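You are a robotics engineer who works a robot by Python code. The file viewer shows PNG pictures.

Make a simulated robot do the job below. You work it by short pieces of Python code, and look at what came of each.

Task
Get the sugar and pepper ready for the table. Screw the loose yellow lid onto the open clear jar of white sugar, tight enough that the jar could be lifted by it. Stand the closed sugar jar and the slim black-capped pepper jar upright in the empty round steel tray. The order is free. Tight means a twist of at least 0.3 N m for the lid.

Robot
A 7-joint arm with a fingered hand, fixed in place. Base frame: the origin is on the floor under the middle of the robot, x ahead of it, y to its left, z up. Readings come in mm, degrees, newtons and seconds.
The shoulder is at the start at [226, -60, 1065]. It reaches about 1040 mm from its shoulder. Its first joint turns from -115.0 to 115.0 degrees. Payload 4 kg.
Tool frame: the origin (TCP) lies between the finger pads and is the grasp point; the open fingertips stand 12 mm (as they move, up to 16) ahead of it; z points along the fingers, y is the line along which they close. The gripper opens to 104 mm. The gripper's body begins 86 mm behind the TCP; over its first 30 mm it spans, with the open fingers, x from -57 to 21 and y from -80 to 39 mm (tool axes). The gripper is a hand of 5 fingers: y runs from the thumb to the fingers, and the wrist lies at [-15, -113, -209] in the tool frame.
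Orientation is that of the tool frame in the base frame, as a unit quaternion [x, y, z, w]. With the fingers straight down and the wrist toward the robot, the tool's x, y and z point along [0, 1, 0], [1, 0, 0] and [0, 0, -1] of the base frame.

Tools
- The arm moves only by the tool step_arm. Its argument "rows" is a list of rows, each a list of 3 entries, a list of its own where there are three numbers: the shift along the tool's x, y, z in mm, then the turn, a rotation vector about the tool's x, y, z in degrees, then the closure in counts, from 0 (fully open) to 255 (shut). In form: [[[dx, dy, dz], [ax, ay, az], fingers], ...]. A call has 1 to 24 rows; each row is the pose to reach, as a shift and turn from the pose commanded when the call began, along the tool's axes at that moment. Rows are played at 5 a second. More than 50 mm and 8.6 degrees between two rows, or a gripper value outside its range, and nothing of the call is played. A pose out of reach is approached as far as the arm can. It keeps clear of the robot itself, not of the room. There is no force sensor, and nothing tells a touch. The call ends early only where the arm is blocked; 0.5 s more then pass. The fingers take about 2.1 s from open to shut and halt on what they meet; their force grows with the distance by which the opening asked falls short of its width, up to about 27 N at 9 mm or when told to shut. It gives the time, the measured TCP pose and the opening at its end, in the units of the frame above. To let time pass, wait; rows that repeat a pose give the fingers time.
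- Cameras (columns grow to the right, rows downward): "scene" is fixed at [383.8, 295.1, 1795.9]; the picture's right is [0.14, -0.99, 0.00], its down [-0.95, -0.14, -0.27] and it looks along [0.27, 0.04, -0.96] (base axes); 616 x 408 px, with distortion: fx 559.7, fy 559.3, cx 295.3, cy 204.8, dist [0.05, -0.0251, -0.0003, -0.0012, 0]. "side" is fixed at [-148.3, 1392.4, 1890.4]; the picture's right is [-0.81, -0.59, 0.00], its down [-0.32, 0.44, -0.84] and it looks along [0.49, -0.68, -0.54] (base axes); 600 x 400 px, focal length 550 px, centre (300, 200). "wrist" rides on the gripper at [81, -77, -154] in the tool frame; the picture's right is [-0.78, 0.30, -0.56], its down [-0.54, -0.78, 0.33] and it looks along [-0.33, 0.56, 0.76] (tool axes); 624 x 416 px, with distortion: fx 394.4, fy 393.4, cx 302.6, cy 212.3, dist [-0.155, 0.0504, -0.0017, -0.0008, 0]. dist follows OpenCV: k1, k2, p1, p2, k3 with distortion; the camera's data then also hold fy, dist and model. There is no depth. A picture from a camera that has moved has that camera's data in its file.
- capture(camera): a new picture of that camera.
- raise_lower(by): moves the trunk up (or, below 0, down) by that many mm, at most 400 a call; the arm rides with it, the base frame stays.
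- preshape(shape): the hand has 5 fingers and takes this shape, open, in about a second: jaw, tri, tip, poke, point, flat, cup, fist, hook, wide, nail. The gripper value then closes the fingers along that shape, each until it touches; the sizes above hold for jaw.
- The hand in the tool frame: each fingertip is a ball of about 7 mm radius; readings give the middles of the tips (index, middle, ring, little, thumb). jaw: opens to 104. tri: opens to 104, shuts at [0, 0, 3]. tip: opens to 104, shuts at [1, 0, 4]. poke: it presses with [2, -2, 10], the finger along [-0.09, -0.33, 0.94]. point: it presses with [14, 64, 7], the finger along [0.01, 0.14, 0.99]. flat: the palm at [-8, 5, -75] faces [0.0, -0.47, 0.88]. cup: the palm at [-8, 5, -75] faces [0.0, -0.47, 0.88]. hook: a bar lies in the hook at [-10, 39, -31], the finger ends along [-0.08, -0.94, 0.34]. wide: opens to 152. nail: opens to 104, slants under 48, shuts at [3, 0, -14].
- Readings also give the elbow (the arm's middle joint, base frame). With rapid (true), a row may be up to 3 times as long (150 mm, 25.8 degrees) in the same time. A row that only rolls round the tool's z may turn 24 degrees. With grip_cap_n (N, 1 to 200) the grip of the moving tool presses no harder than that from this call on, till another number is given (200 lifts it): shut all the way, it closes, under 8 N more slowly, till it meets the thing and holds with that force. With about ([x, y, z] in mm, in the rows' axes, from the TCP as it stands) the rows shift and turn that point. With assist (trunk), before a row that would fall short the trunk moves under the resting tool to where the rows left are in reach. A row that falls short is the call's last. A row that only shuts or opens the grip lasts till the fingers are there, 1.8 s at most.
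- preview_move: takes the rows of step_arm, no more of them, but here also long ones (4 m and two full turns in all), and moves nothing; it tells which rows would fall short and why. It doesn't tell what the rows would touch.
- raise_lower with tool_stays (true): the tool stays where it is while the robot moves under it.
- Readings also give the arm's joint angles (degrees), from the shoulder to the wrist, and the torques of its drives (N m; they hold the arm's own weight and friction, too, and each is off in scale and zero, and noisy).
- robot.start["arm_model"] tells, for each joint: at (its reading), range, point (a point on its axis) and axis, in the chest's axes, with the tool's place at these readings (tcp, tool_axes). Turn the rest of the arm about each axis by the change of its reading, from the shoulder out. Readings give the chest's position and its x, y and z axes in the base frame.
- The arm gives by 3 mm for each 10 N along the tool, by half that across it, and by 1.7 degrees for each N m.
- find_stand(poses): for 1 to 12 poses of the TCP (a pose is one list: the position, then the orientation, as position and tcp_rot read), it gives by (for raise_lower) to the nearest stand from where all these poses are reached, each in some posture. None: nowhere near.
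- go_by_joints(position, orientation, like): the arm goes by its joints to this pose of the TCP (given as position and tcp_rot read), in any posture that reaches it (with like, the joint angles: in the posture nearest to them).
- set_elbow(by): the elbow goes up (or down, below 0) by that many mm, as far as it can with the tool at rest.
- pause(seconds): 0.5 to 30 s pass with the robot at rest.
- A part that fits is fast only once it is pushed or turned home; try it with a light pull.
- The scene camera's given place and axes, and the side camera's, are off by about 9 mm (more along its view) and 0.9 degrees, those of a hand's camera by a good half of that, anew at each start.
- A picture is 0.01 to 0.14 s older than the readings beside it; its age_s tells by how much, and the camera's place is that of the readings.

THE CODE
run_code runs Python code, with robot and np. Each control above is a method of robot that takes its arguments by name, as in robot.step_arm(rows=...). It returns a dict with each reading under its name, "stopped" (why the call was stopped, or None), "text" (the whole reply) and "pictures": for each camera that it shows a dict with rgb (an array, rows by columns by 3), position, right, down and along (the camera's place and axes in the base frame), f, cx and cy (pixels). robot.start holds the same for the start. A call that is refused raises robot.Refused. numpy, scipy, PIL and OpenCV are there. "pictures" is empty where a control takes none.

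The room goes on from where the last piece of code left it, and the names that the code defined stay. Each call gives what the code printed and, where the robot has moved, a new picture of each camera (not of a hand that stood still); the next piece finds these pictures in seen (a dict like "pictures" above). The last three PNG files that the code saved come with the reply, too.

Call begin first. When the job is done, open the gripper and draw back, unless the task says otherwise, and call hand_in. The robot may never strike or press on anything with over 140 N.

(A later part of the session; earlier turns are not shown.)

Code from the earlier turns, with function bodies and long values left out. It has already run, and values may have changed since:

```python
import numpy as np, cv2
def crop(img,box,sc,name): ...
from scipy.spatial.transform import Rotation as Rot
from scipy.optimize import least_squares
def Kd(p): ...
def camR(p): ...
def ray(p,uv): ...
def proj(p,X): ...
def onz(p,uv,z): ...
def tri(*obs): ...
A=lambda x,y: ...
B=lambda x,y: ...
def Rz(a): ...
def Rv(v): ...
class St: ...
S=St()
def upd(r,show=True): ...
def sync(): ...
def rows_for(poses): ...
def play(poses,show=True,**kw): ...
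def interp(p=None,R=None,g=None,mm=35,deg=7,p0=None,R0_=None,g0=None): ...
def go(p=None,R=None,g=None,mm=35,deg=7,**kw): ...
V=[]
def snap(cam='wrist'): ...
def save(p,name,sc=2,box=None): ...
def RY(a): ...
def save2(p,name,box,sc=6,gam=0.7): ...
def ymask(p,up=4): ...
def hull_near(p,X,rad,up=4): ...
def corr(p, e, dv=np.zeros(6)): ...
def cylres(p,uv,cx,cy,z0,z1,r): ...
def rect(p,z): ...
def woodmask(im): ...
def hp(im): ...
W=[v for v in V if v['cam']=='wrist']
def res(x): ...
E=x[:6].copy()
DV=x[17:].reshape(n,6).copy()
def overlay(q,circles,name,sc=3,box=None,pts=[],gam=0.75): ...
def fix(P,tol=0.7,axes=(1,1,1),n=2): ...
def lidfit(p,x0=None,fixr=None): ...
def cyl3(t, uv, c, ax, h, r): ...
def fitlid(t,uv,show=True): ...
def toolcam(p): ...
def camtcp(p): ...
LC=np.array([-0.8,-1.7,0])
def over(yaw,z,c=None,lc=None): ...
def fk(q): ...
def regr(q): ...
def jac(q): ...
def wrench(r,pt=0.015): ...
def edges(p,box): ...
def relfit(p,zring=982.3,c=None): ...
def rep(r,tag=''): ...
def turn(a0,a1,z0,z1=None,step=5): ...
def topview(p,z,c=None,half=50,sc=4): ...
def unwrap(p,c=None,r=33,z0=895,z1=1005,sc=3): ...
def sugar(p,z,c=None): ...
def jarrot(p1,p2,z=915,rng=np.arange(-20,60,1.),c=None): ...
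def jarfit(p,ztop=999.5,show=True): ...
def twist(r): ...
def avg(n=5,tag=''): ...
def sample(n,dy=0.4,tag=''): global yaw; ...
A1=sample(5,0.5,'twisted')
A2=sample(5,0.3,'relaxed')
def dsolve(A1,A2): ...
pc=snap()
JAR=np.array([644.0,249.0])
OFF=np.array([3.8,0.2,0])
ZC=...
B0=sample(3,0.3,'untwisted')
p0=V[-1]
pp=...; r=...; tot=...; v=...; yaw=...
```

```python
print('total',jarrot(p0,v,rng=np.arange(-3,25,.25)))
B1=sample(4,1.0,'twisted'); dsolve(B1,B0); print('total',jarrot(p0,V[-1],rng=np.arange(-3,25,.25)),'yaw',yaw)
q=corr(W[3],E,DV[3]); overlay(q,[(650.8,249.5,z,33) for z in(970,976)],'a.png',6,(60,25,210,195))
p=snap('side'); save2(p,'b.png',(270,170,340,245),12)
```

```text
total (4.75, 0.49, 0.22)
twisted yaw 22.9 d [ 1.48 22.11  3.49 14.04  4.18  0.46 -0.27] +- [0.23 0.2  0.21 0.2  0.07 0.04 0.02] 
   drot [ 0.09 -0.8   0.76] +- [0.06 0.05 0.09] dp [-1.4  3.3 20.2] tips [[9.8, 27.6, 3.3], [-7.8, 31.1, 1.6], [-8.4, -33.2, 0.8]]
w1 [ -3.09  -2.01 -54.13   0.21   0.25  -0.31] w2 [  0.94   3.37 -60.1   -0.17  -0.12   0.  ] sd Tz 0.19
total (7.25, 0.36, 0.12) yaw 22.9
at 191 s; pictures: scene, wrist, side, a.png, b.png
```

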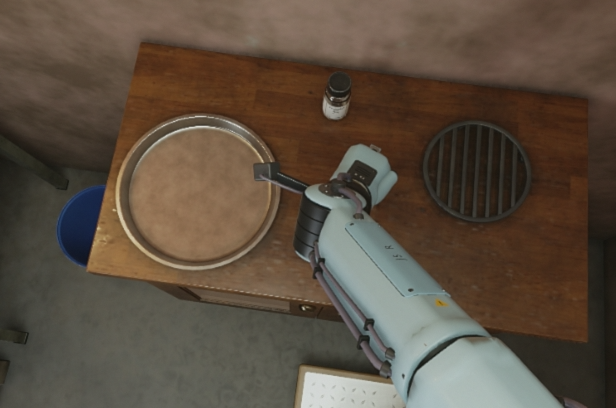

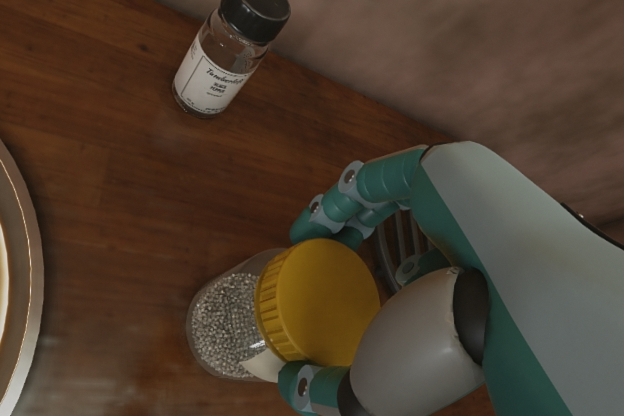

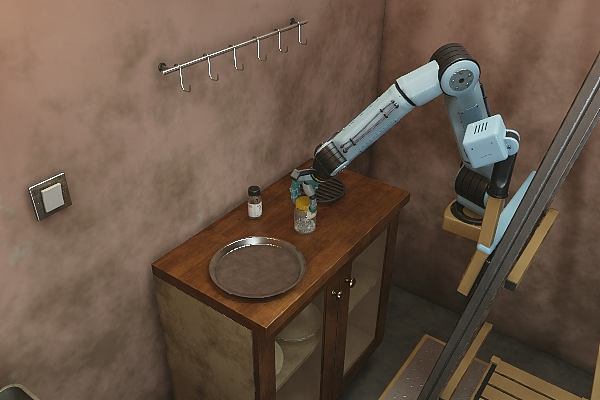

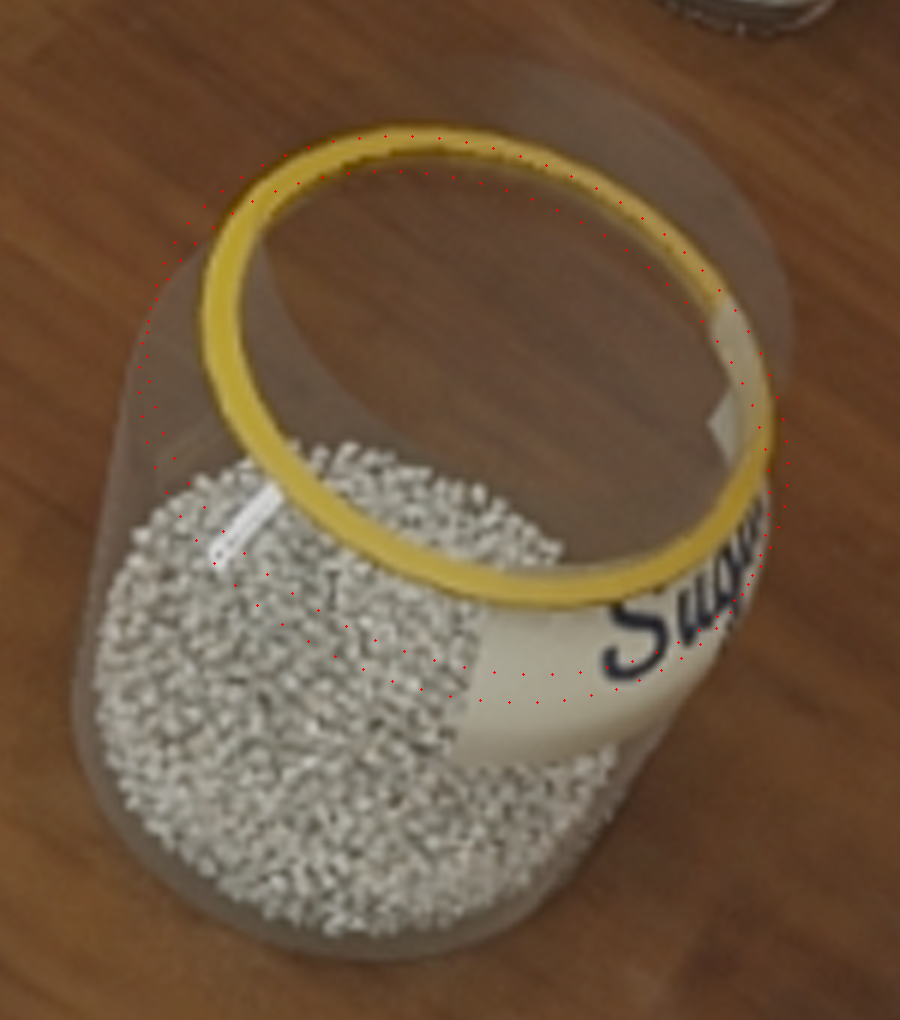

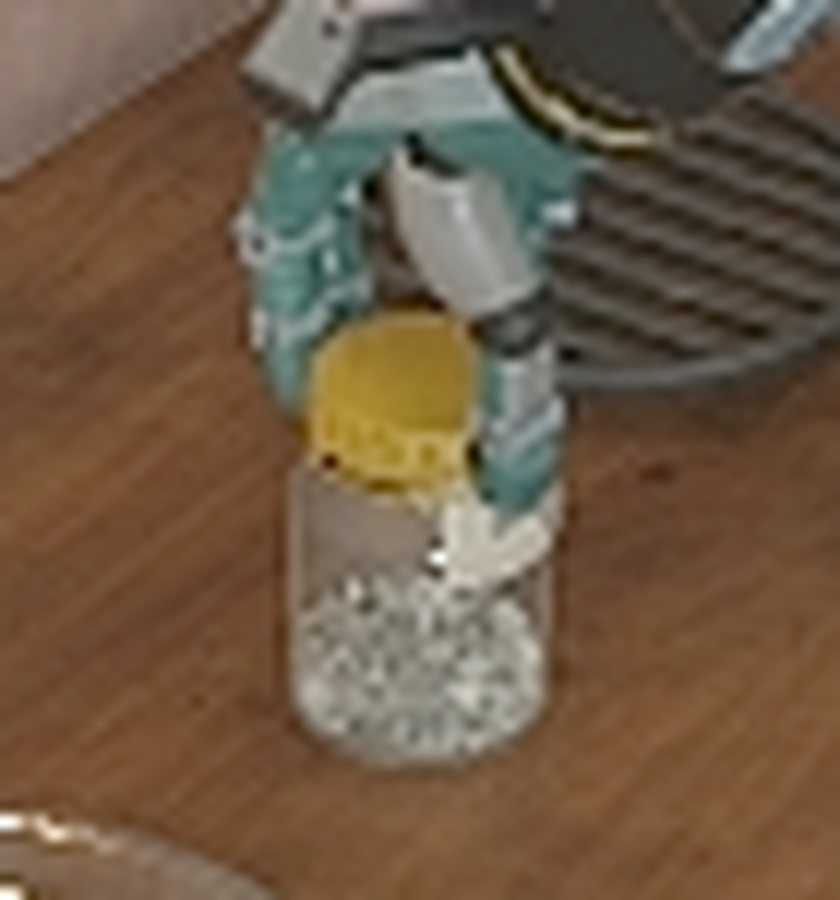

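```python
r=go(over(yaw,990.5)+OFF,mm=3,show=False); rep(r)
r=go(g=55,show=False)
yaw=0; r=go(over(yaw,1001)+OFF,RY(yaw),mm=3,deg=5,show=False); rep(r); pc=snap(); c=jarfit(pc)
tcp,R=camtcp(pc); d=R@(R.T@(c-tcp)-LC); print(d); JAR=JAR+d[:2]
r=go(over(yaw,1001)+OFF,show=False); rep(r); pc=snap(); c=jarfit(pc)
save2(pc,'b.png',(140,200,400,416),4)
```

```text
cmd z 990.5 pos [647.7 250.  993.3] dp [-2.   0.7  2.8] drot [-0.32 -0.35  0.06] F [-0.   0.4 -0.3] T [ 0.15  1.22 -0.13] w 44.2 tipz [3.8 3.1 2.2] 
 cmd z 1001.0 pos [ 646.5  250.7 1002.6] dp [-3.   0.7  1.6] drot [-0.32 -0.16 -0.  ] F [-1.5 -2.7  1.9] T [ 0.61 -0.18  0.31] w 79.5 tipz [3.1 3.1 2.5] 
lid fit [642.36 247.61 999.79] 28.9 100 camtcp [ 644.65  250.02 1002.94] read [ 646.5  250.7 1002.6] in tool [-2.39 -2.3   3.15]
[-0.59 -1.61 -3.15]
 cmd z 1001.0 pos [ 644.8  248.6 1002.5] dp [-4.1  0.2  1.5] drot [-0.16 -0.16 -0.  ] F [-1.3 -3.1  4. ] T [0.53 0.63 0.35] w 79.5 tipz [3.1 3.1 2.5] 
lid fit [644.3  247.47 999.67] 35.9 124 camtcp [ 645.66  248.46 1002.3 ] read [ 644.8  248.6 1002.5] in tool [-0.98 -1.36  2.63]
at 197 s; pictures: scene, wrist, side, b.png
```

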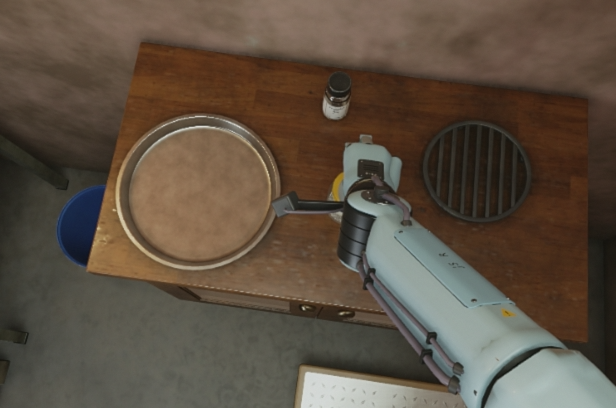

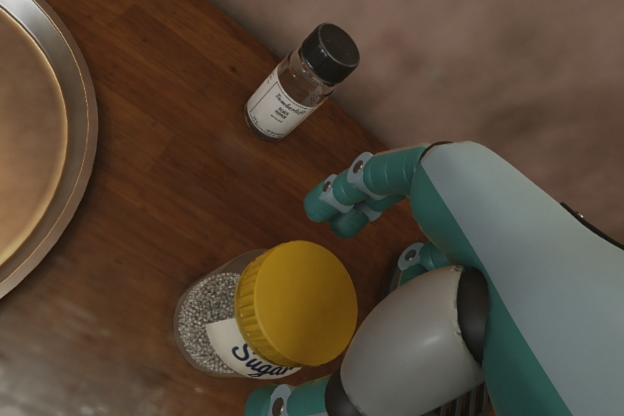

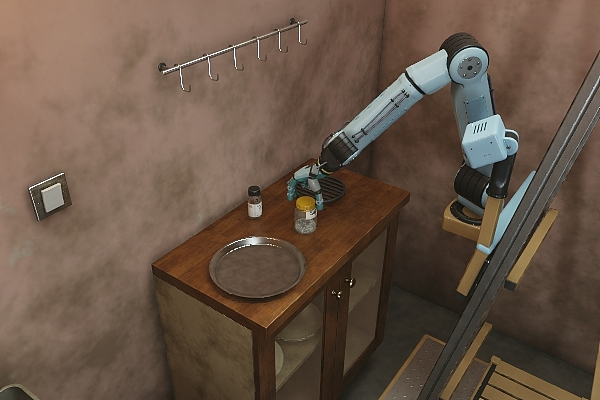

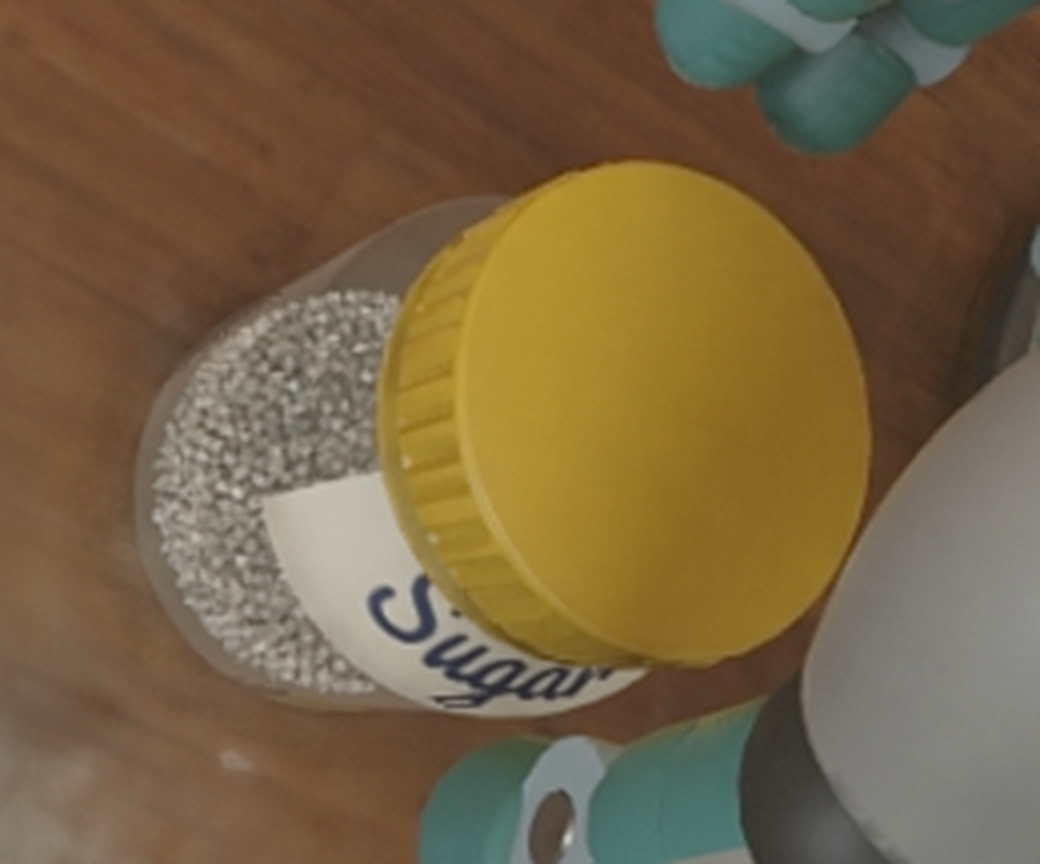

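```python
ZC=1001
r=turn(0,16,ZC,step=2); yaw=16
C0=sample(6,2.0,'free cw')
r=turn(yaw,0,ZC,step=5); yaw=0; rep(r)
r=go(g=95,show=False); r=go(g=255,show=False); rep(r); print(r['fingertips'])
for dz in(10,10,7,5,3):
    r=go(over(yaw,ZC-dz)+OFF,mm=2.5,show=False); ZC-=dz; w=rep(r); print('   ',wrench(r)[2],r['fingertips'][0],r['fingertips'][4])
    if S.mp[2]<992 or r['stopped'] or r['gripper_width']<38: break
p0=snap(); save2(p0,'b.png',(140,200,400,416),4)
```

```text
free cw yaw 28.0 d [-0.09 -0.99 -0.63 -0.09  0.03 -0.    0.01] +- [0.15 0.1  0.09 0.08 0.02 0.01 0.02] 
   drot [-0.02  0.    0.09] +- [0.04 0.05 0.05] dp [-4.1  0.5  1. ] tips [[8.9, 48.8, 3.1], [-8.1, 48.0, 3.1], [0.1, -48.7, 2.5]]
 cmd z 1001.0 pos [ 645.5  248.6 1001.6] dp [-3.4  0.2  0.6] drot [-0.24  0.08 -0.08] F [-0.5 -3.3  4.3] T [0.66 0.82 0.45] w 79.5 tipz [3.1 3.1 2.5] 
 cmd z 1001.0 pos [ 645.5  248.7 1001.4] dp [-3.4  0.3  0.4] drot [-0.16  0.16 -0.08] F [ 0.3 -0.2  0.9] T [ 0.07 -0.3   0.01] w 49.3 tipz [3.4 4.2 2.7] 
[[9.3, 30.7, 3.4], [-9.1, 32.1, 4.2], [-24.7, -6.3, -59.1], [-35.9, -8.8, -63.8], [0.1, -34.2, 2.7]]
 cmd z 991.0 pos [645.4 250.5 999.9] dp [-3.5  2.1  8.9] drot [-0.08 -0.08 -0.32] F [  7.1   4.4 -18.3] T [-0.42  1.27 -0.25] w 43.5 tipz [3.7 3.3 3. ] 
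    [-0.3   8.81  0.52  4.17  0.78 -0.3   0.  ] [9.5, 28.1, 3.7] [0.2, -34.3, 3.0]
 cmd z 981.0 pos [646.  250.3 997.1] dp [-2.9  1.9 16.1] drot [ 0.32 -0.32 -0.16] F [ 14.   10.8 -37.6] T [-1.94  3.49 -0.8 ] w 44.5 tipz [2.8 3.1 2.5] 
    [ 0.83 19.05  2.93  9.35  1.55  0.01 -0.36] [9.1, 28.3, 2.8] [-0.5, -35.2, 2.5]
 cmd z 974.0 pos [646.7 249.9 996.3] dp [-2.2  1.5 22.3] drot [ 0.49 -0.32 -0.32] F [ 15.2  13.1 -52. ] T [-2.34  3.39 -1.16] w 45.5 tipz [2.8 1.9 2.5] 
    [-0.39 25.78  3.82 13.64  2.    0.13 -0.37] [9.1, 28.3, 2.8] [-0.1, -36.3, 2.5]
 cmd z 969.0 pos [647.1 249.4 990.8] dp [-1.8  1.  21.8] drot [ 0.41 -0.41 -0.32] F [ 11.9  11.7 -52. ] T [-2.47  3.75 -1.14] w 45.7 tipz [2.9 1.7 2.5] 
    [-0.99 25.87  4.61 15.23  2.1   0.25 -0.57] [9.7, 27.9, 2.9] [-0.1, -36.3, 2.5]
at 214 s; pictures: scene, wrist, side, b.png
```

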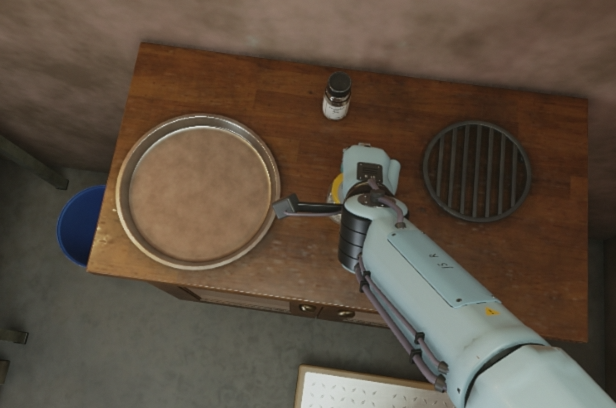

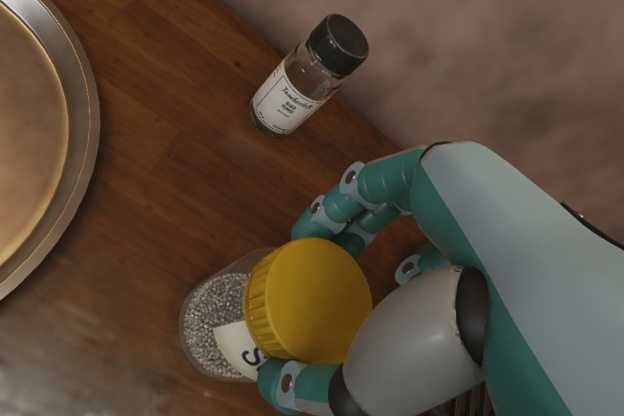

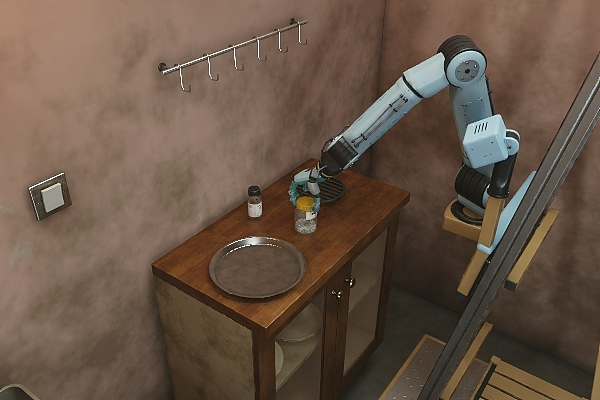

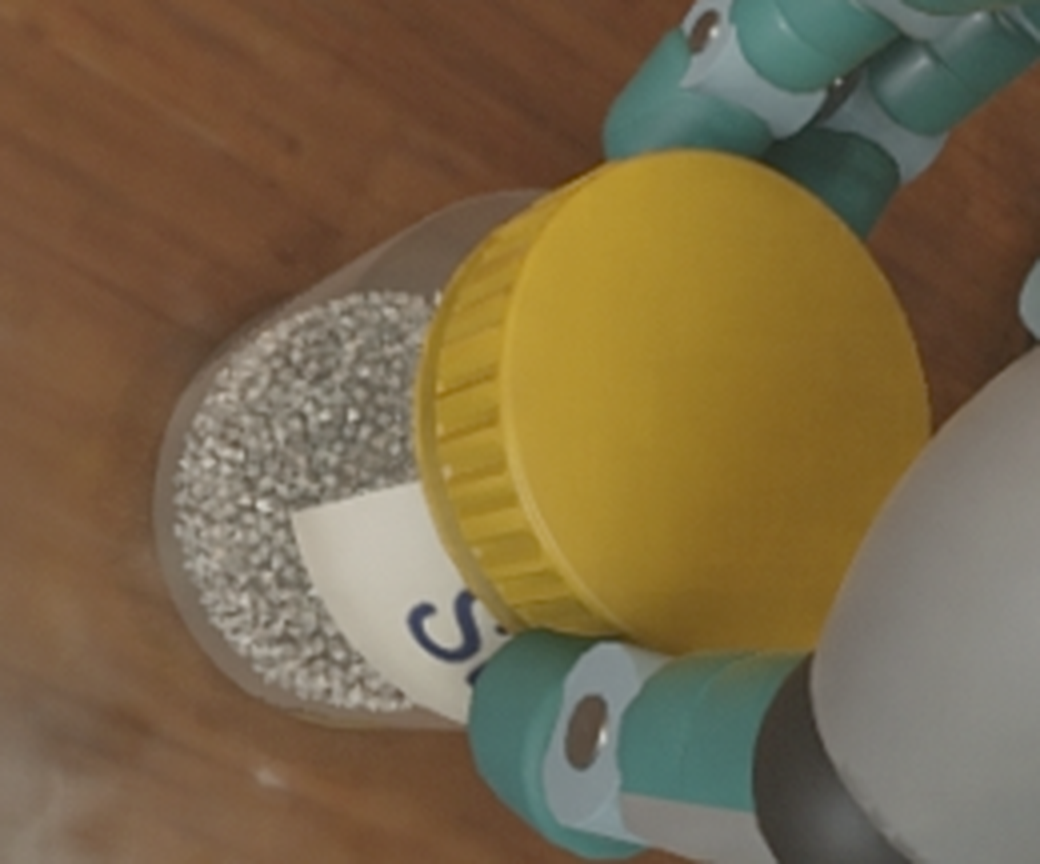

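```python
r=go(over(yaw,989.5)+OFF,mm=3,show=False); rep(r)
r=go(g=55,show=False)
r=go(over(yaw,1020)+OFF,mm=8,show=False); rep(r)
r=go(g=168,show=False); print(r['fingertips'],r['gripper_width'])
r=go(over(yaw,1014)+OFF,mm=3,show=False); rep(r)
pc=snap(); q=corr(pc,E); tcp,R=camtcp(pc)
uv=edges(pc,(200,230,370,372)); d=cylres(q,uv,*JAR,982,999.5,28.9); uv=uv[abs(d)<3]
f=least_squares(lambda x:cylres(q,uv,x[0],x[1],982,999.5,28.9)/.3,JAR,loss='cauchy'); print(f.x,'in tool',R.T@(np.r_[f.x,999.5]-tcp))
overlay(q,[(*f.x,999.5,28.9)],'a.png',4,(140,200,400,416),[(tcp+R@np.array(t),7) for t in r['fingertips']])
```

```text
cmd z 989.5 pos [645.6 248.6 994.6] dp [-3.3  0.2  5.1] drot [ 0.   -0.16 -0.32] F [ 0.4 -0.4 -3. ] T [-0.18  1.06 -0.12] w 44.1 tipz [4.  1.5 3.7] 
 cmd z 1020.0 pos [ 644.   248.  1022.8] dp [-4.9 -0.4  2.8] drot [-0.24  0.08 -0.24] F [-1.  -1.2  3.1] T [0.18 0.47 0.15] w 79.7 tipz [3.6 3.9 2.6] 
[[7.8, 25.2, 4.1], [-9.1, 25.1, 4.1], [-24.8, -6.3, -55.1], [-36.4, -7.9, -61.3], [0.1, -24.6, 2.8]] 33.8
 cmd z 1014.0 pos [ 646.6  248.9 1016. ] dp [-2.3  0.5  2. ] drot [-0.16  0.16 -0.16] F [-0.9 -2.  -1. ] T [ 0.5  -0.72  0.23] w 35.1 tipz [4.1 4.1 2.6] 
[642.07 249.17] in tool [-0.44 -2.37 15.64]
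at 222 s; pictures: scene, wrist, side, a.png
```

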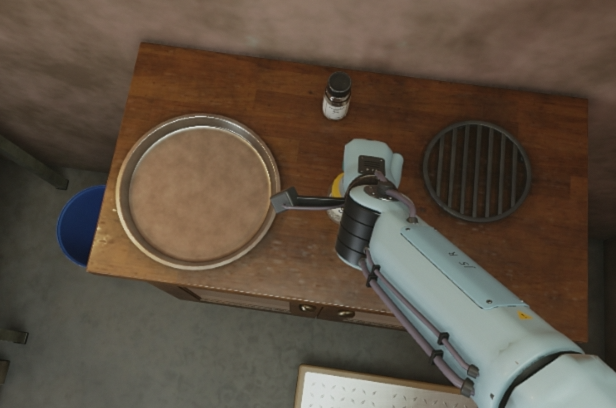

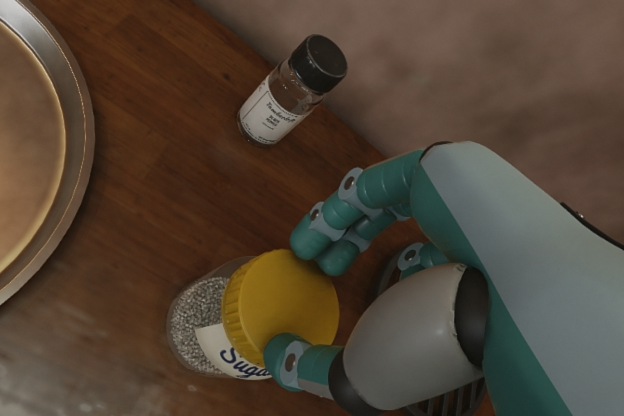

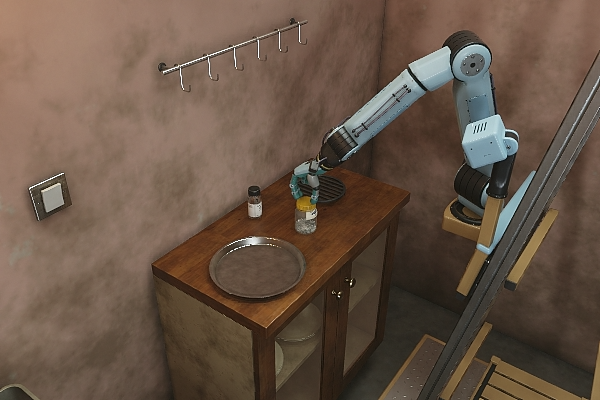

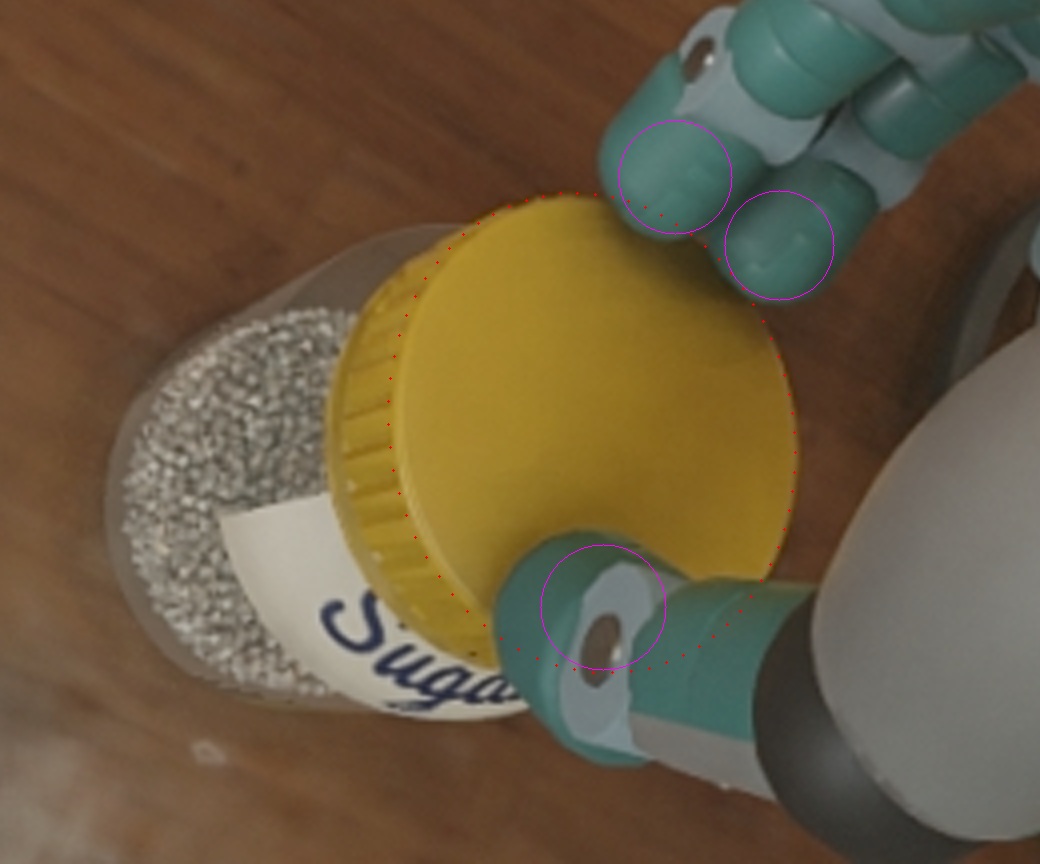

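```python
LC=np.array([0,-0.8,0]); JAR=JAR+[-0.7,0.4]
r=go(g=177,show=False); ZC=1013; r=go(over(yaw,ZC)+OFF,show=False); print(r['fingertips'])
for dz in(5,4,4,4,4,4):
    r=go(over(yaw,ZC-dz)+OFF,mm=2,show=False); ZC-=dz; w=rep(r); print('   ',wrench(r)[2],np.array(r['fingertips'])[[0,1,4]].tolist())
    if S.mp[2]<1002 or r['stopped']: break
p0=snap(); save2(p0,'b.png',(140,200,400,416),4)
```

```text
[[8.4, 22.5, 3.3], [-8.9, 23.4, 2.9], [-24.8, -6.3, -55.1], [-36.9, -7.9, -61.6], [-0.7, -23.0, 2.2]]
 cmd z 1008.0 pos [ 644.2  249.4 1012.5] dp [-3.1  1.4  4.5] drot [ 0.    0.16 -0.16] F [  3.1   2.6 -10.3] T [-0.48  1.46 -0.15] w 34.1 tipz [3.1 2.9 2.2] 
    [ 0.28  5.52  1.01  3.41  0.7   0.12 -0.15] [[8.9, 23.2, 3.1], [-8.9, 23.4, 2.9], [-0.7, -23.0, 2.2]]
 cmd z 1004.0 pos [ 645.3  248.6 1012.7] dp [-2.   0.6  8.7] drot [ 0.24 -0.08 -0.16] F [  5.2   3.9 -17.1] T [-1.08  2.47 -0.3 ] w 30.1 tipz [3.3 3.  2. ] 
    [ 0.27  9.48  1.22  5.98  1.04  0.53 -0.39] [[7.8, 20.3, 3.3], [-8.2, 22.0, 3.0], [0.8, -18.0, 2.0]]
 cmd z 1000.0 pos [ 645.8  249.1 1013.1] dp [-1.5  1.1 13.1] drot [ 0.16  0.49 -0.16] F [  5.4   7.  -28.6] T [-1.22  1.71 -0.59] w 36.9 tipz [4.4 2.9 3.3] 
    [-1.23 14.58  2.44  8.83  1.37  0.38 -0.22] [[8.7, 24.7, 4.4], [-8.5, 21.7, 2.9], [-1.0, -28.8, 3.3]]
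 cmd z 996.0 pos [ 644.8  248.5 1013.2] dp [-2.5  0.5 17.2] drot [0.57 0.57 0.  ] F [ 11.6   9.1 -40.6] T [-1.84  3.35 -0.75] w 34.2 tipz [4.1 3.2 3.5] 
    [-0.16 21.15  2.16 12.31  1.87  0.85 -0.42] [[8.5, 23.9, 4.1], [-9.4, 23.3, 3.2], [0.0, -25.8, 3.5]]
 cmd z 992.0 pos [ 642.8  249.3 1012.3] dp [-4.5  1.3 20.3] drot [0.57 0.41 0.  ] F [ 12.3  12.2 -49.5] T [-2.16  3.34 -0.95] w 32.1 tipz [4.1 3.5 3.5] 
    [-1.23 25.29  3.48 14.64  2.23  0.61 -0.43] [[8.5, 23.9, 4.1], [-9.4, 22.7, 3.5], [0.0, -25.8, 3.5]]
 cmd z 988.0 pos [ 643.   249.7 1011.9] dp [-4.3  1.7 23.9] drot [0.49 0.16 0.  ] F [ 15.   17.1 -58.3] T [-2.74  4.64 -1.42] w 34.4 tipz [4.1 3.6 3.5] 
    [-1.03 29.97  5.58 16.77  3.08  0.35 -0.29] [[8.5, 23.9, 4.1], [-9.8, 22.8, 3.6], [0.0, -25.8, 3.5]]
at 230 s; pictures: scene, wrist, side, b.png
```

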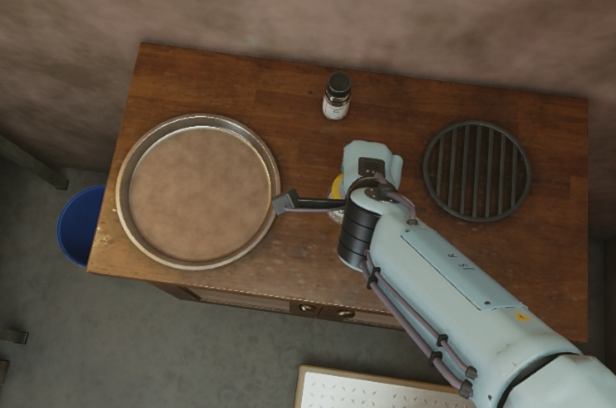

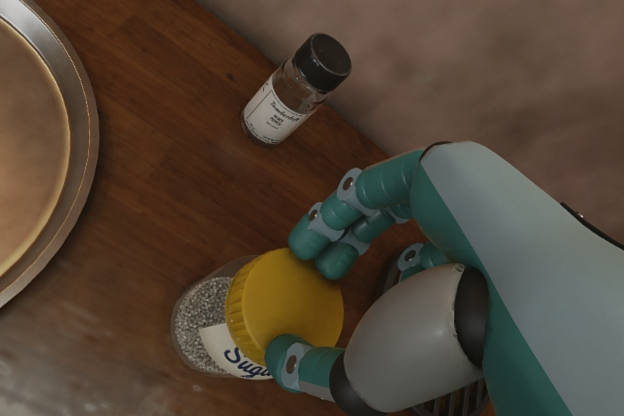

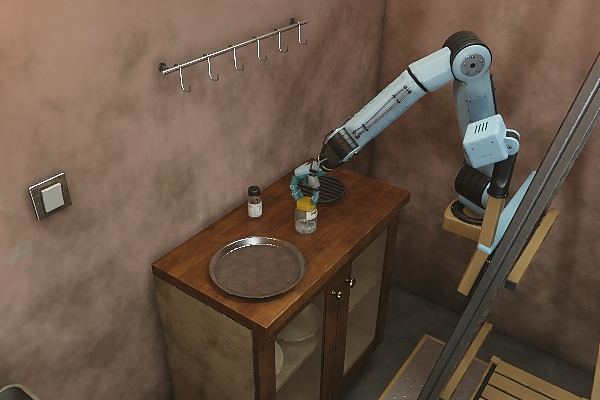

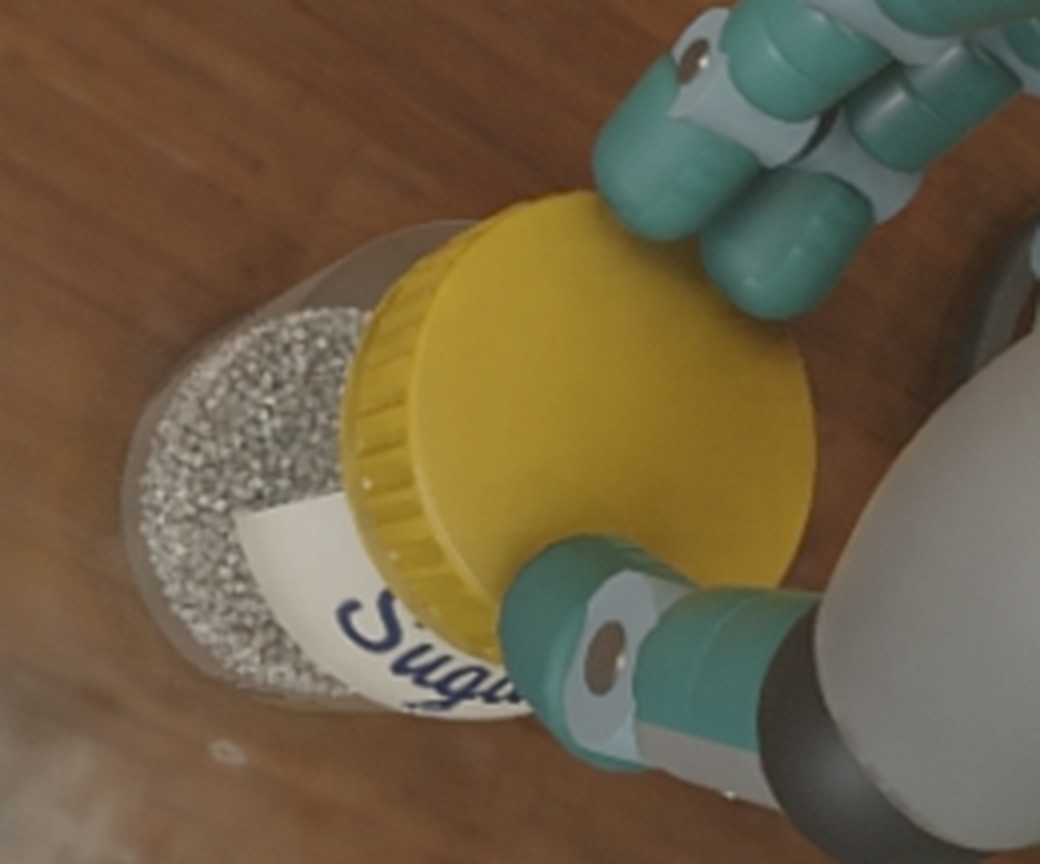

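```python
r=go(over(yaw,ZC-4)+OFF,mm=2,show=False); ZC-=4; rep(r); print('   ',wrench(r)[2],np.array(r['fingertips'])[[0,1,4]].tolist())
p0=snap()
def camdrot(v): return Rot.from_matrix(camtcp(v)[1]@S.R.T).as_rotvec(degrees=True)[2]
print(camdrot(p0))
for k in range(8):
    r=turn(yaw,yaw+4,ZC,step=2); yaw+=4; rep(r,round(yaw,1)); v=snap(); jr=jarrot(p0,v,rng=np.arange(-3,30,.5))
    ft=np.array(r['fingertips']); print('     d',wrench(r)[2],ft[[0,1,4]].tolist(),'jar',jr,'cam drot z %.2f'%camdrot(v))
    if ft[4][0]<-17 or S.mp[2]<1007 or jr[0]>10 or r['stopped'] or camdrot(v)>1.5: break
save2(v,'b.png',(140,200,400,416),4)
```

```text
cmd z 984.0 pos [ 643.   249.6 1011.9] dp [-4.3  1.6 27.9] drot [0.65 0.32 0.16] F [ 19.2  19.  -70.5] T [-2.98  4.94 -1.31] w 33.2 tipz [4.1 3.6 3.5] 
    [-1.56 36.04  5.32 19.8   3.17  0.46 -0.5 ] [[8.5, 23.9, 4.1], [-9.8, 22.8, 3.6], [0.0, -25.8, 3.5]]
0.0463426417112095
4 cmd z 984.0 pos [ 644.2  250.9 1014.3] dp [-3.1  3.  30.3] drot [0.41 0.23 0.35] F [ 18.5  17.2 -68.3] T [-3.12  4.6  -1.97] w 31.4 tipz [4.1 4.1 2.4] 
     d [-0.79 34.63  4.25 19.43  3.61  0.73 -0.26] [[8.5, 23.9, 4.1], [-8.9, 24.2, 4.1], [-3.4, -25.0, 2.4]] jar (2.5, 0.55, 0.38) cam drot z 0.53
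8 cmd z 984.0 pos [ 642.7  249.9 1012.8] dp [-4.6  2.  28.8] drot [ 0.16 -0.01  0.87] F [ 24.8  17.9 -70.1] T [-3.05  4.61 -2.39] w 30.7 tipz [1.4 4.1 3.1] 
     d [ 1.51 34.66  2.8  17.55  3.78  0.16  0.07] [[6.1, 15.3, 1.4], [-6.8, 25.7, 4.1], [-2.9, -23.3, 3.1]] jar (1.5, 0.48, 0.15) cam drot z 0.80
12 cmd z 984.0 pos [ 644.5  248.9 1013.5] dp [-2.8  1.1 29.5] drot [ 0.43 -0.53  1.13] F [ 20.1  17.3 -62.2] T [-3.12  7.49 -2.54] w 31.1 tipz [4.1 4.2 2.5] 
     d [ 1.13 32.    4.8  18.04  5.22  0.18 -0.38] [[9.4, 22.2, 4.1], [-8.7, 24.4, 4.2], [4.9, -19.7, 2.5]] jar (7.0, 0.58, 0.48) cam drot z 1.03
16 cmd z 984.0 pos [ 648.6  250.7 1012.1] dp [ 1.3  2.9 28.1] drot [ 0.28 -2.09  0.22] F [ 10.6  13.8 -60.1] T [-3.07  7.03 -2.69] w 28.2 tipz [2.7 4.  0.9] 
     d [ 0.16 30.25  7.11 20.6   6.06  0.26 -0.89] [[8.1, 18.8, 2.7], [-9.8, 22.6, 4.0], [4.9, -14.2, 0.9]] jar (4.5, 0.44, 0.32) cam drot z 0.27
20 cmd z 984.0 pos [ 648.1  250.1 1013.1] dp [ 0.8  2.4 29.1] drot [ 0.62 -0.69  0.05] F [  7.   16.4 -63.5] T [-3.33  6.14 -2.72] w 35.3 tipz [4.  3.6 2.2] 
     d [-2.16 32.22  9.22 21.33  6.43  0.48 -0.96] [[7.5, 24.1, 4.0], [-9.5, 19.8, 3.6], [-2.0, -22.2, 2.2]] jar (6.5, 0.29, 0.11) cam drot z 0.05
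24 cmd z 984.0 pos [ 647.9  250.7 1012.7] dp [ 0.7  3.  28.7] drot [ 0.54 -0.2   0.33] F [  6.6  16.4 -62.7] T [-3.19  6.18 -3.03] w 36.7 tipz [3.5 2.4 1.9] 
     d [-2.96 31.95  8.74 20.76  7.03  0.51 -0.82] [[8.8, 22.5, 3.5], [-8.8, 20.9, 2.4], [-3.5, -22.3, 1.9]] jar (7.0, 0.24, 0.08) cam drot z 0.37
28 cmd z 984.0 pos [ 648.1  249.6 1012.4] dp [ 0.9  2.  28.4] drot [ 0.59 -0.31  0.42] F [ 10.   19.1 -65.8] T [-3.34  6.38 -3.57] w 36.9 tipz [3.5 3.3 1.9] 
     d [-1.67 33.01  9.41 19.83  7.53  0.06 -0.55] [[8.8, 22.5, 3.5], [-9.2, 23.3, 3.3], [-3.5, -22.3, 1.9]] jar (8.0, 0.22, 0.08) cam drot z 0.62
32 cmd z 984.0 pos [ 646.6  246.6 1012.2] dp [-0.6 -1.  28.2] drot [ 0.82 -0.07  0.57] F [  9.8  23.8 -68. ] T [-3.34  5.4  -3.53] w 38.8 tipz [3.5 3.5 2.4] 
     d [-4.45 33.29 11.26 17.87  7.74 -1.37 -0.36] [[8.8, 22.5, 3.5], [-8.5, 23.7, 3.5], [-0.5, -23.7, 2.4]] jar (9.0, 0.19, 0.07) cam drot z 0.50
at 239 s; pictures: scene, wrist, side, b.png
```

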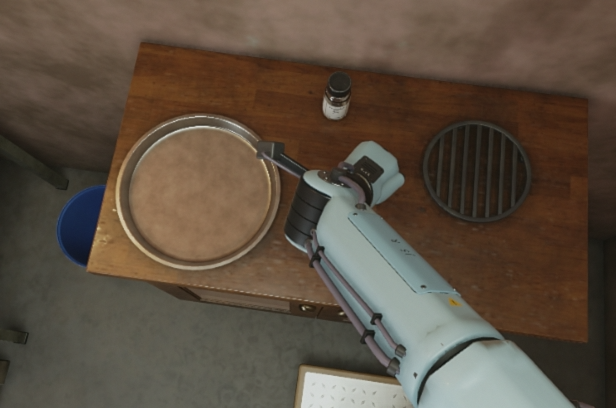

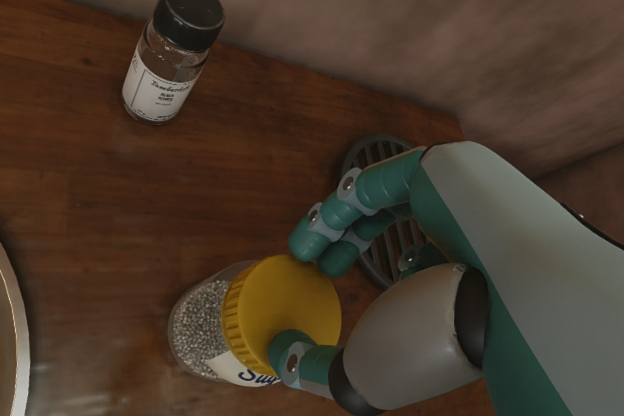

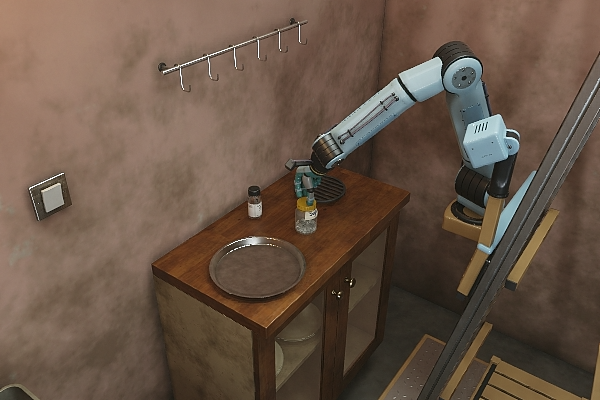

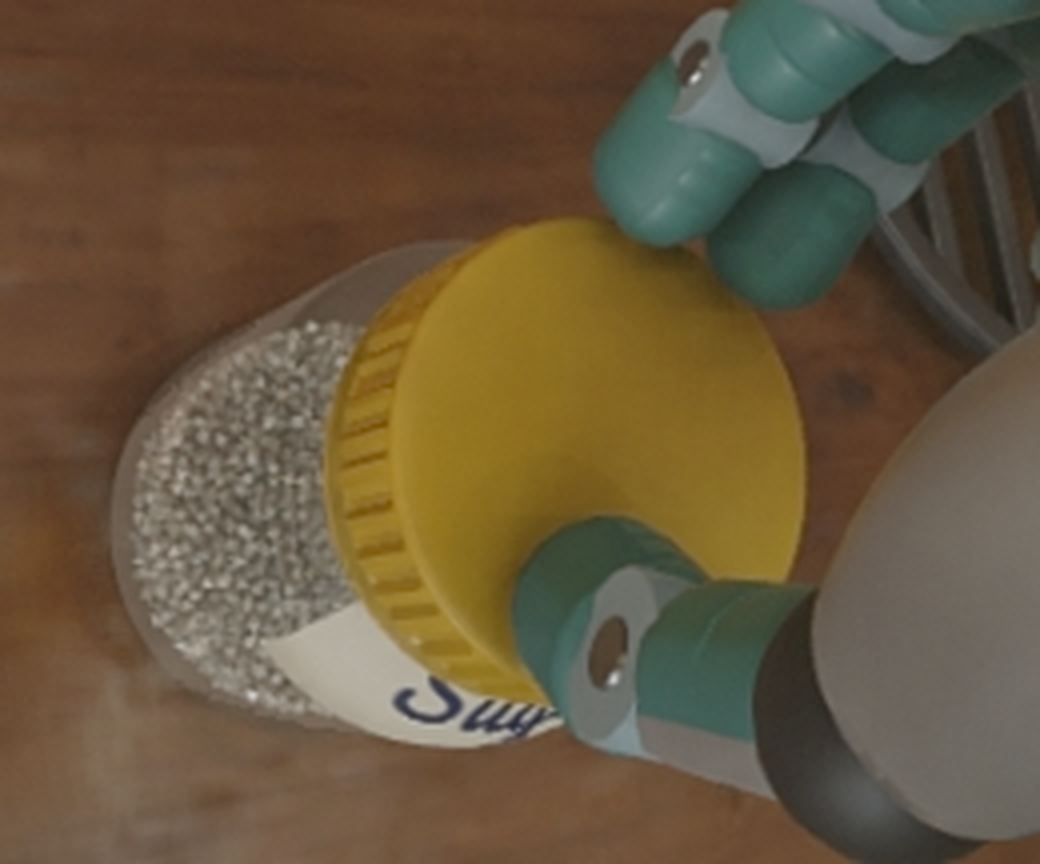

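```python
r=go(over(yaw,1010)+OFF,mm=4,show=False); rep(r)
r=go(over(yaw,1025)+OFF,mm=6,show=False); rep(r)
r=go(g=55,show=False)
LC=np.array([-0.8,-1.7,0])
yaw=0; r=go(over(yaw,1022)+OFF,RY(0),show=False); r=go(over(yaw,1002)+OFF,mm=6,show=False); rep(r)
pe=snap(); c=jarfit(pe)
save2(pe,'b.png',(140,200,400,416),4)
for i,v in enumerate(V):
    if v['cam']=='wrist' and i>20: print(i,v['tcp'],round(-np.degrees(np.arctan2(v['R'][1,1],v['R'][0,1])),1),end=' | ')
```

```text
cmd z 1010.0 pos [ 644.2  246.5 1013.5] dp [-3.  -1.1  3.5] drot [-0.3  -0.17  0.05] F [ 1.9  0.1 -3.9] T [ 0.19  0.8  -0.13] w 31.7 tipz [3.5 4.4 4.1] 
 cmd z 1025.0 pos [ 643.3  248.3 1026.9] dp [-3.9  0.7  1.9] drot [0.04 0.16 0.05] F [-0.9 -2.2  1.1] T [0.53 0.13 0.3 ] w 30.5 tipz [4.  4.  2.3] 
 cmd z 1002.0 pos [ 645.1  249.3 1003.6] dp [-3.1  0.5  1.6] drot [0.16 0.16 0.  ] F [-0.9 -2.3  0.4] T [ 0.61 -0.48  0.27] w 82.7 tipz [3.8 3.3 3.1] 
lid fit [645.42 246.9  999.6 ] 30.6 118 camtcp [ 644.71  249.52 1004.09] read [ 645.1  249.3 1003.6] in tool [-2.63  0.72  4.49]
21 [ 652.2  250.8 1014.7] -14.9 | 22 [ 653.2  252.8 1003.1] -14.8 | 23 [ 653.   251.6 1002.1] -0.2 | 24 [ 653.8  250.5 1001.2] 14.6 | 25 [ 653.6  249.8 1001.6] 29.8 | 26 [ 653.5  249.7 1001.7] 44.8 | 27 [ 653.1  249.2 1001.4] 59.6 | 28 [ 652.4  248.3 1000.9] 74.5 | 29 [ 650.9  248.8 1001.6] 89.9 | 30 [ 650.5  248.3 1001.2] 104.7 | 31 [ 650.5  247.6 1000.4] 119.7 | 32 [ 649.7  248.9 1000.2] 134.7 | 33 [650.1 249.2 999.2] 134.7 | 34 [ 651.3  248.8 1003.8] 89.9 | 35 [ 651.9  250.3 1004.3] 45.1 | 36 [ 653.4  251.8 1000. ] -14.8 | 37 [ 649.1  251.4 1000.4] -14.8 | 38 [649.3 251.8 999.3] -14.7 | 39 [ 649.1  251.9 1000.1] -0.2 | 40 [650.3 253.3 998.5] 14.6 | 41 [651.2 251.7 998.5] 29.7 | 42 [650.9 250.5 999. ] 44.8 | 43 [650.3 249.1 999.4]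 60.0 | 44 [648.5 249.  997.7] 74.4 | 45 [648.2 248.9 997.5] 90.0 | 46 [648.9 248.3 997. ] 104.8 | 47 [647.5 248.8 997.3] 120.0 | 48 [647.9 247.1 995.7] 134.9 | 49 [ 647.8  251.7 1000.1] -14.8 | 50 [646.8 252.1 996.1] -14.6 | 51 [647.  251.9 996.8] -5.3 | 52 [647.9 251.7 996.7] 4.8 | 53 [647.9 251.8 996.7] 4.8 | 54 [647.4 251.7 996.9] 4.8 | 55 [649.  251.  995.4] 4.8 | 56 [647.8 252.9 995. ] 4.8 | 57 [648.1 253.3 994.9] 7.5 | 58 [649.5 252.2 994.7] 10.3 | 59 [649.8 252.1 994.6] 13.2 | 60 [649.9 252.  994.5] 16.5 | 61 [650.2 254.1 994.7] 19.5 | 62 [650.  252.9 993.8] 22.4 | 63 [649.8 252.5 993.9] 22.7 | 64 [647.6 251.7 993.8] 23.7 | 65 [647.6 252.  993.6] 23.8 | 66 [647.4 251.7 993.8] 24.1 | 67 [647.5 251.5 993.7] 25.1 | 68 [647.9 251.3 995. ] 8.4 | 69 [648.2 251.4 995. ] 8.6 | 70 [648.  251.4 994.9] 9.2 | 71 [648.  251.4 994.9] 9.2 | 72 [648.  251.5 994.9] 9.2 | 73 [ 648.5  253.4 1001.5] -0.0 | 74 [647.7 250.3 992.7] 0.1 | 75 [647.7 251.6 991.1] 0.1 | 76 [647.4 251.4 991. ] 0.7 | 77 [647.6 251.4 991. ] 1.0 | 78 [647.5 251.9 990.8] 3.5 | 79 [648.7 252.5 991.7] 6.3 | 80 [648.8 253.  991.5] 9.0 | 81 [649.  252.9 991.4] 12.2 | 82 [649.7 252.7 990.7] 15.0 | 83 [649.7 252.2 990.5] 18.0 | 84 [648.1 252.5 991.3] 19.1 | 85 [648.  252.6 991.4] 19.8 | 86 [648.2 252.6 991.1] 21.2 | 87 [648.6 252.6 990.9] 22.3 | 89 [ 646.5  250.7 1002.6] -0.0 | 90 [ 644.8  248.6 1002.5] -0.0 | 91 [ 643.7  249.  1001.3] 17.8 | 92 [ 645.   248.3 1001.5] 19.8 | 93 [ 644.4  247.4 1002.5] 22.0 | 94 [ 644.2  247.6 1002.5] 24.1 | 95 [ 646.4  248.7 1002. ] 26.0 | 96 [ 646.   248.2 1001.7] 28.0 | 97 [647.1 249.4 990.8] 0.3 | 98 [ 646.6  248.9 1016. ] 0.2 | 99 [ 643.   249.7 1011.9] -0.0 | 100 [ 643.   249.6 1011.9] -0.2 | 101 [ 644.2  250.9 1014.3] 3.6 | 102 [ 642.7  249.9 1012.8] 7.1 | 103 [ 644.5  248.9 1013.5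] 10.9 | 104 [ 648.6  250.7 1012.1] 15.8 | 105 [ 648.1  250.1 1013.1] 20.0 | 106 [ 647.9  250.7 1012.7] 23.7 | 107 [ 648.1  249.6 1012.4] 27.6 | 108 [ 646.6  246.6 1012.2] 31.4 | 109 [ 645.1  249.3 1003.6] -0.0 |
at 246 s; pictures: scene, wrist, side, b.png
```

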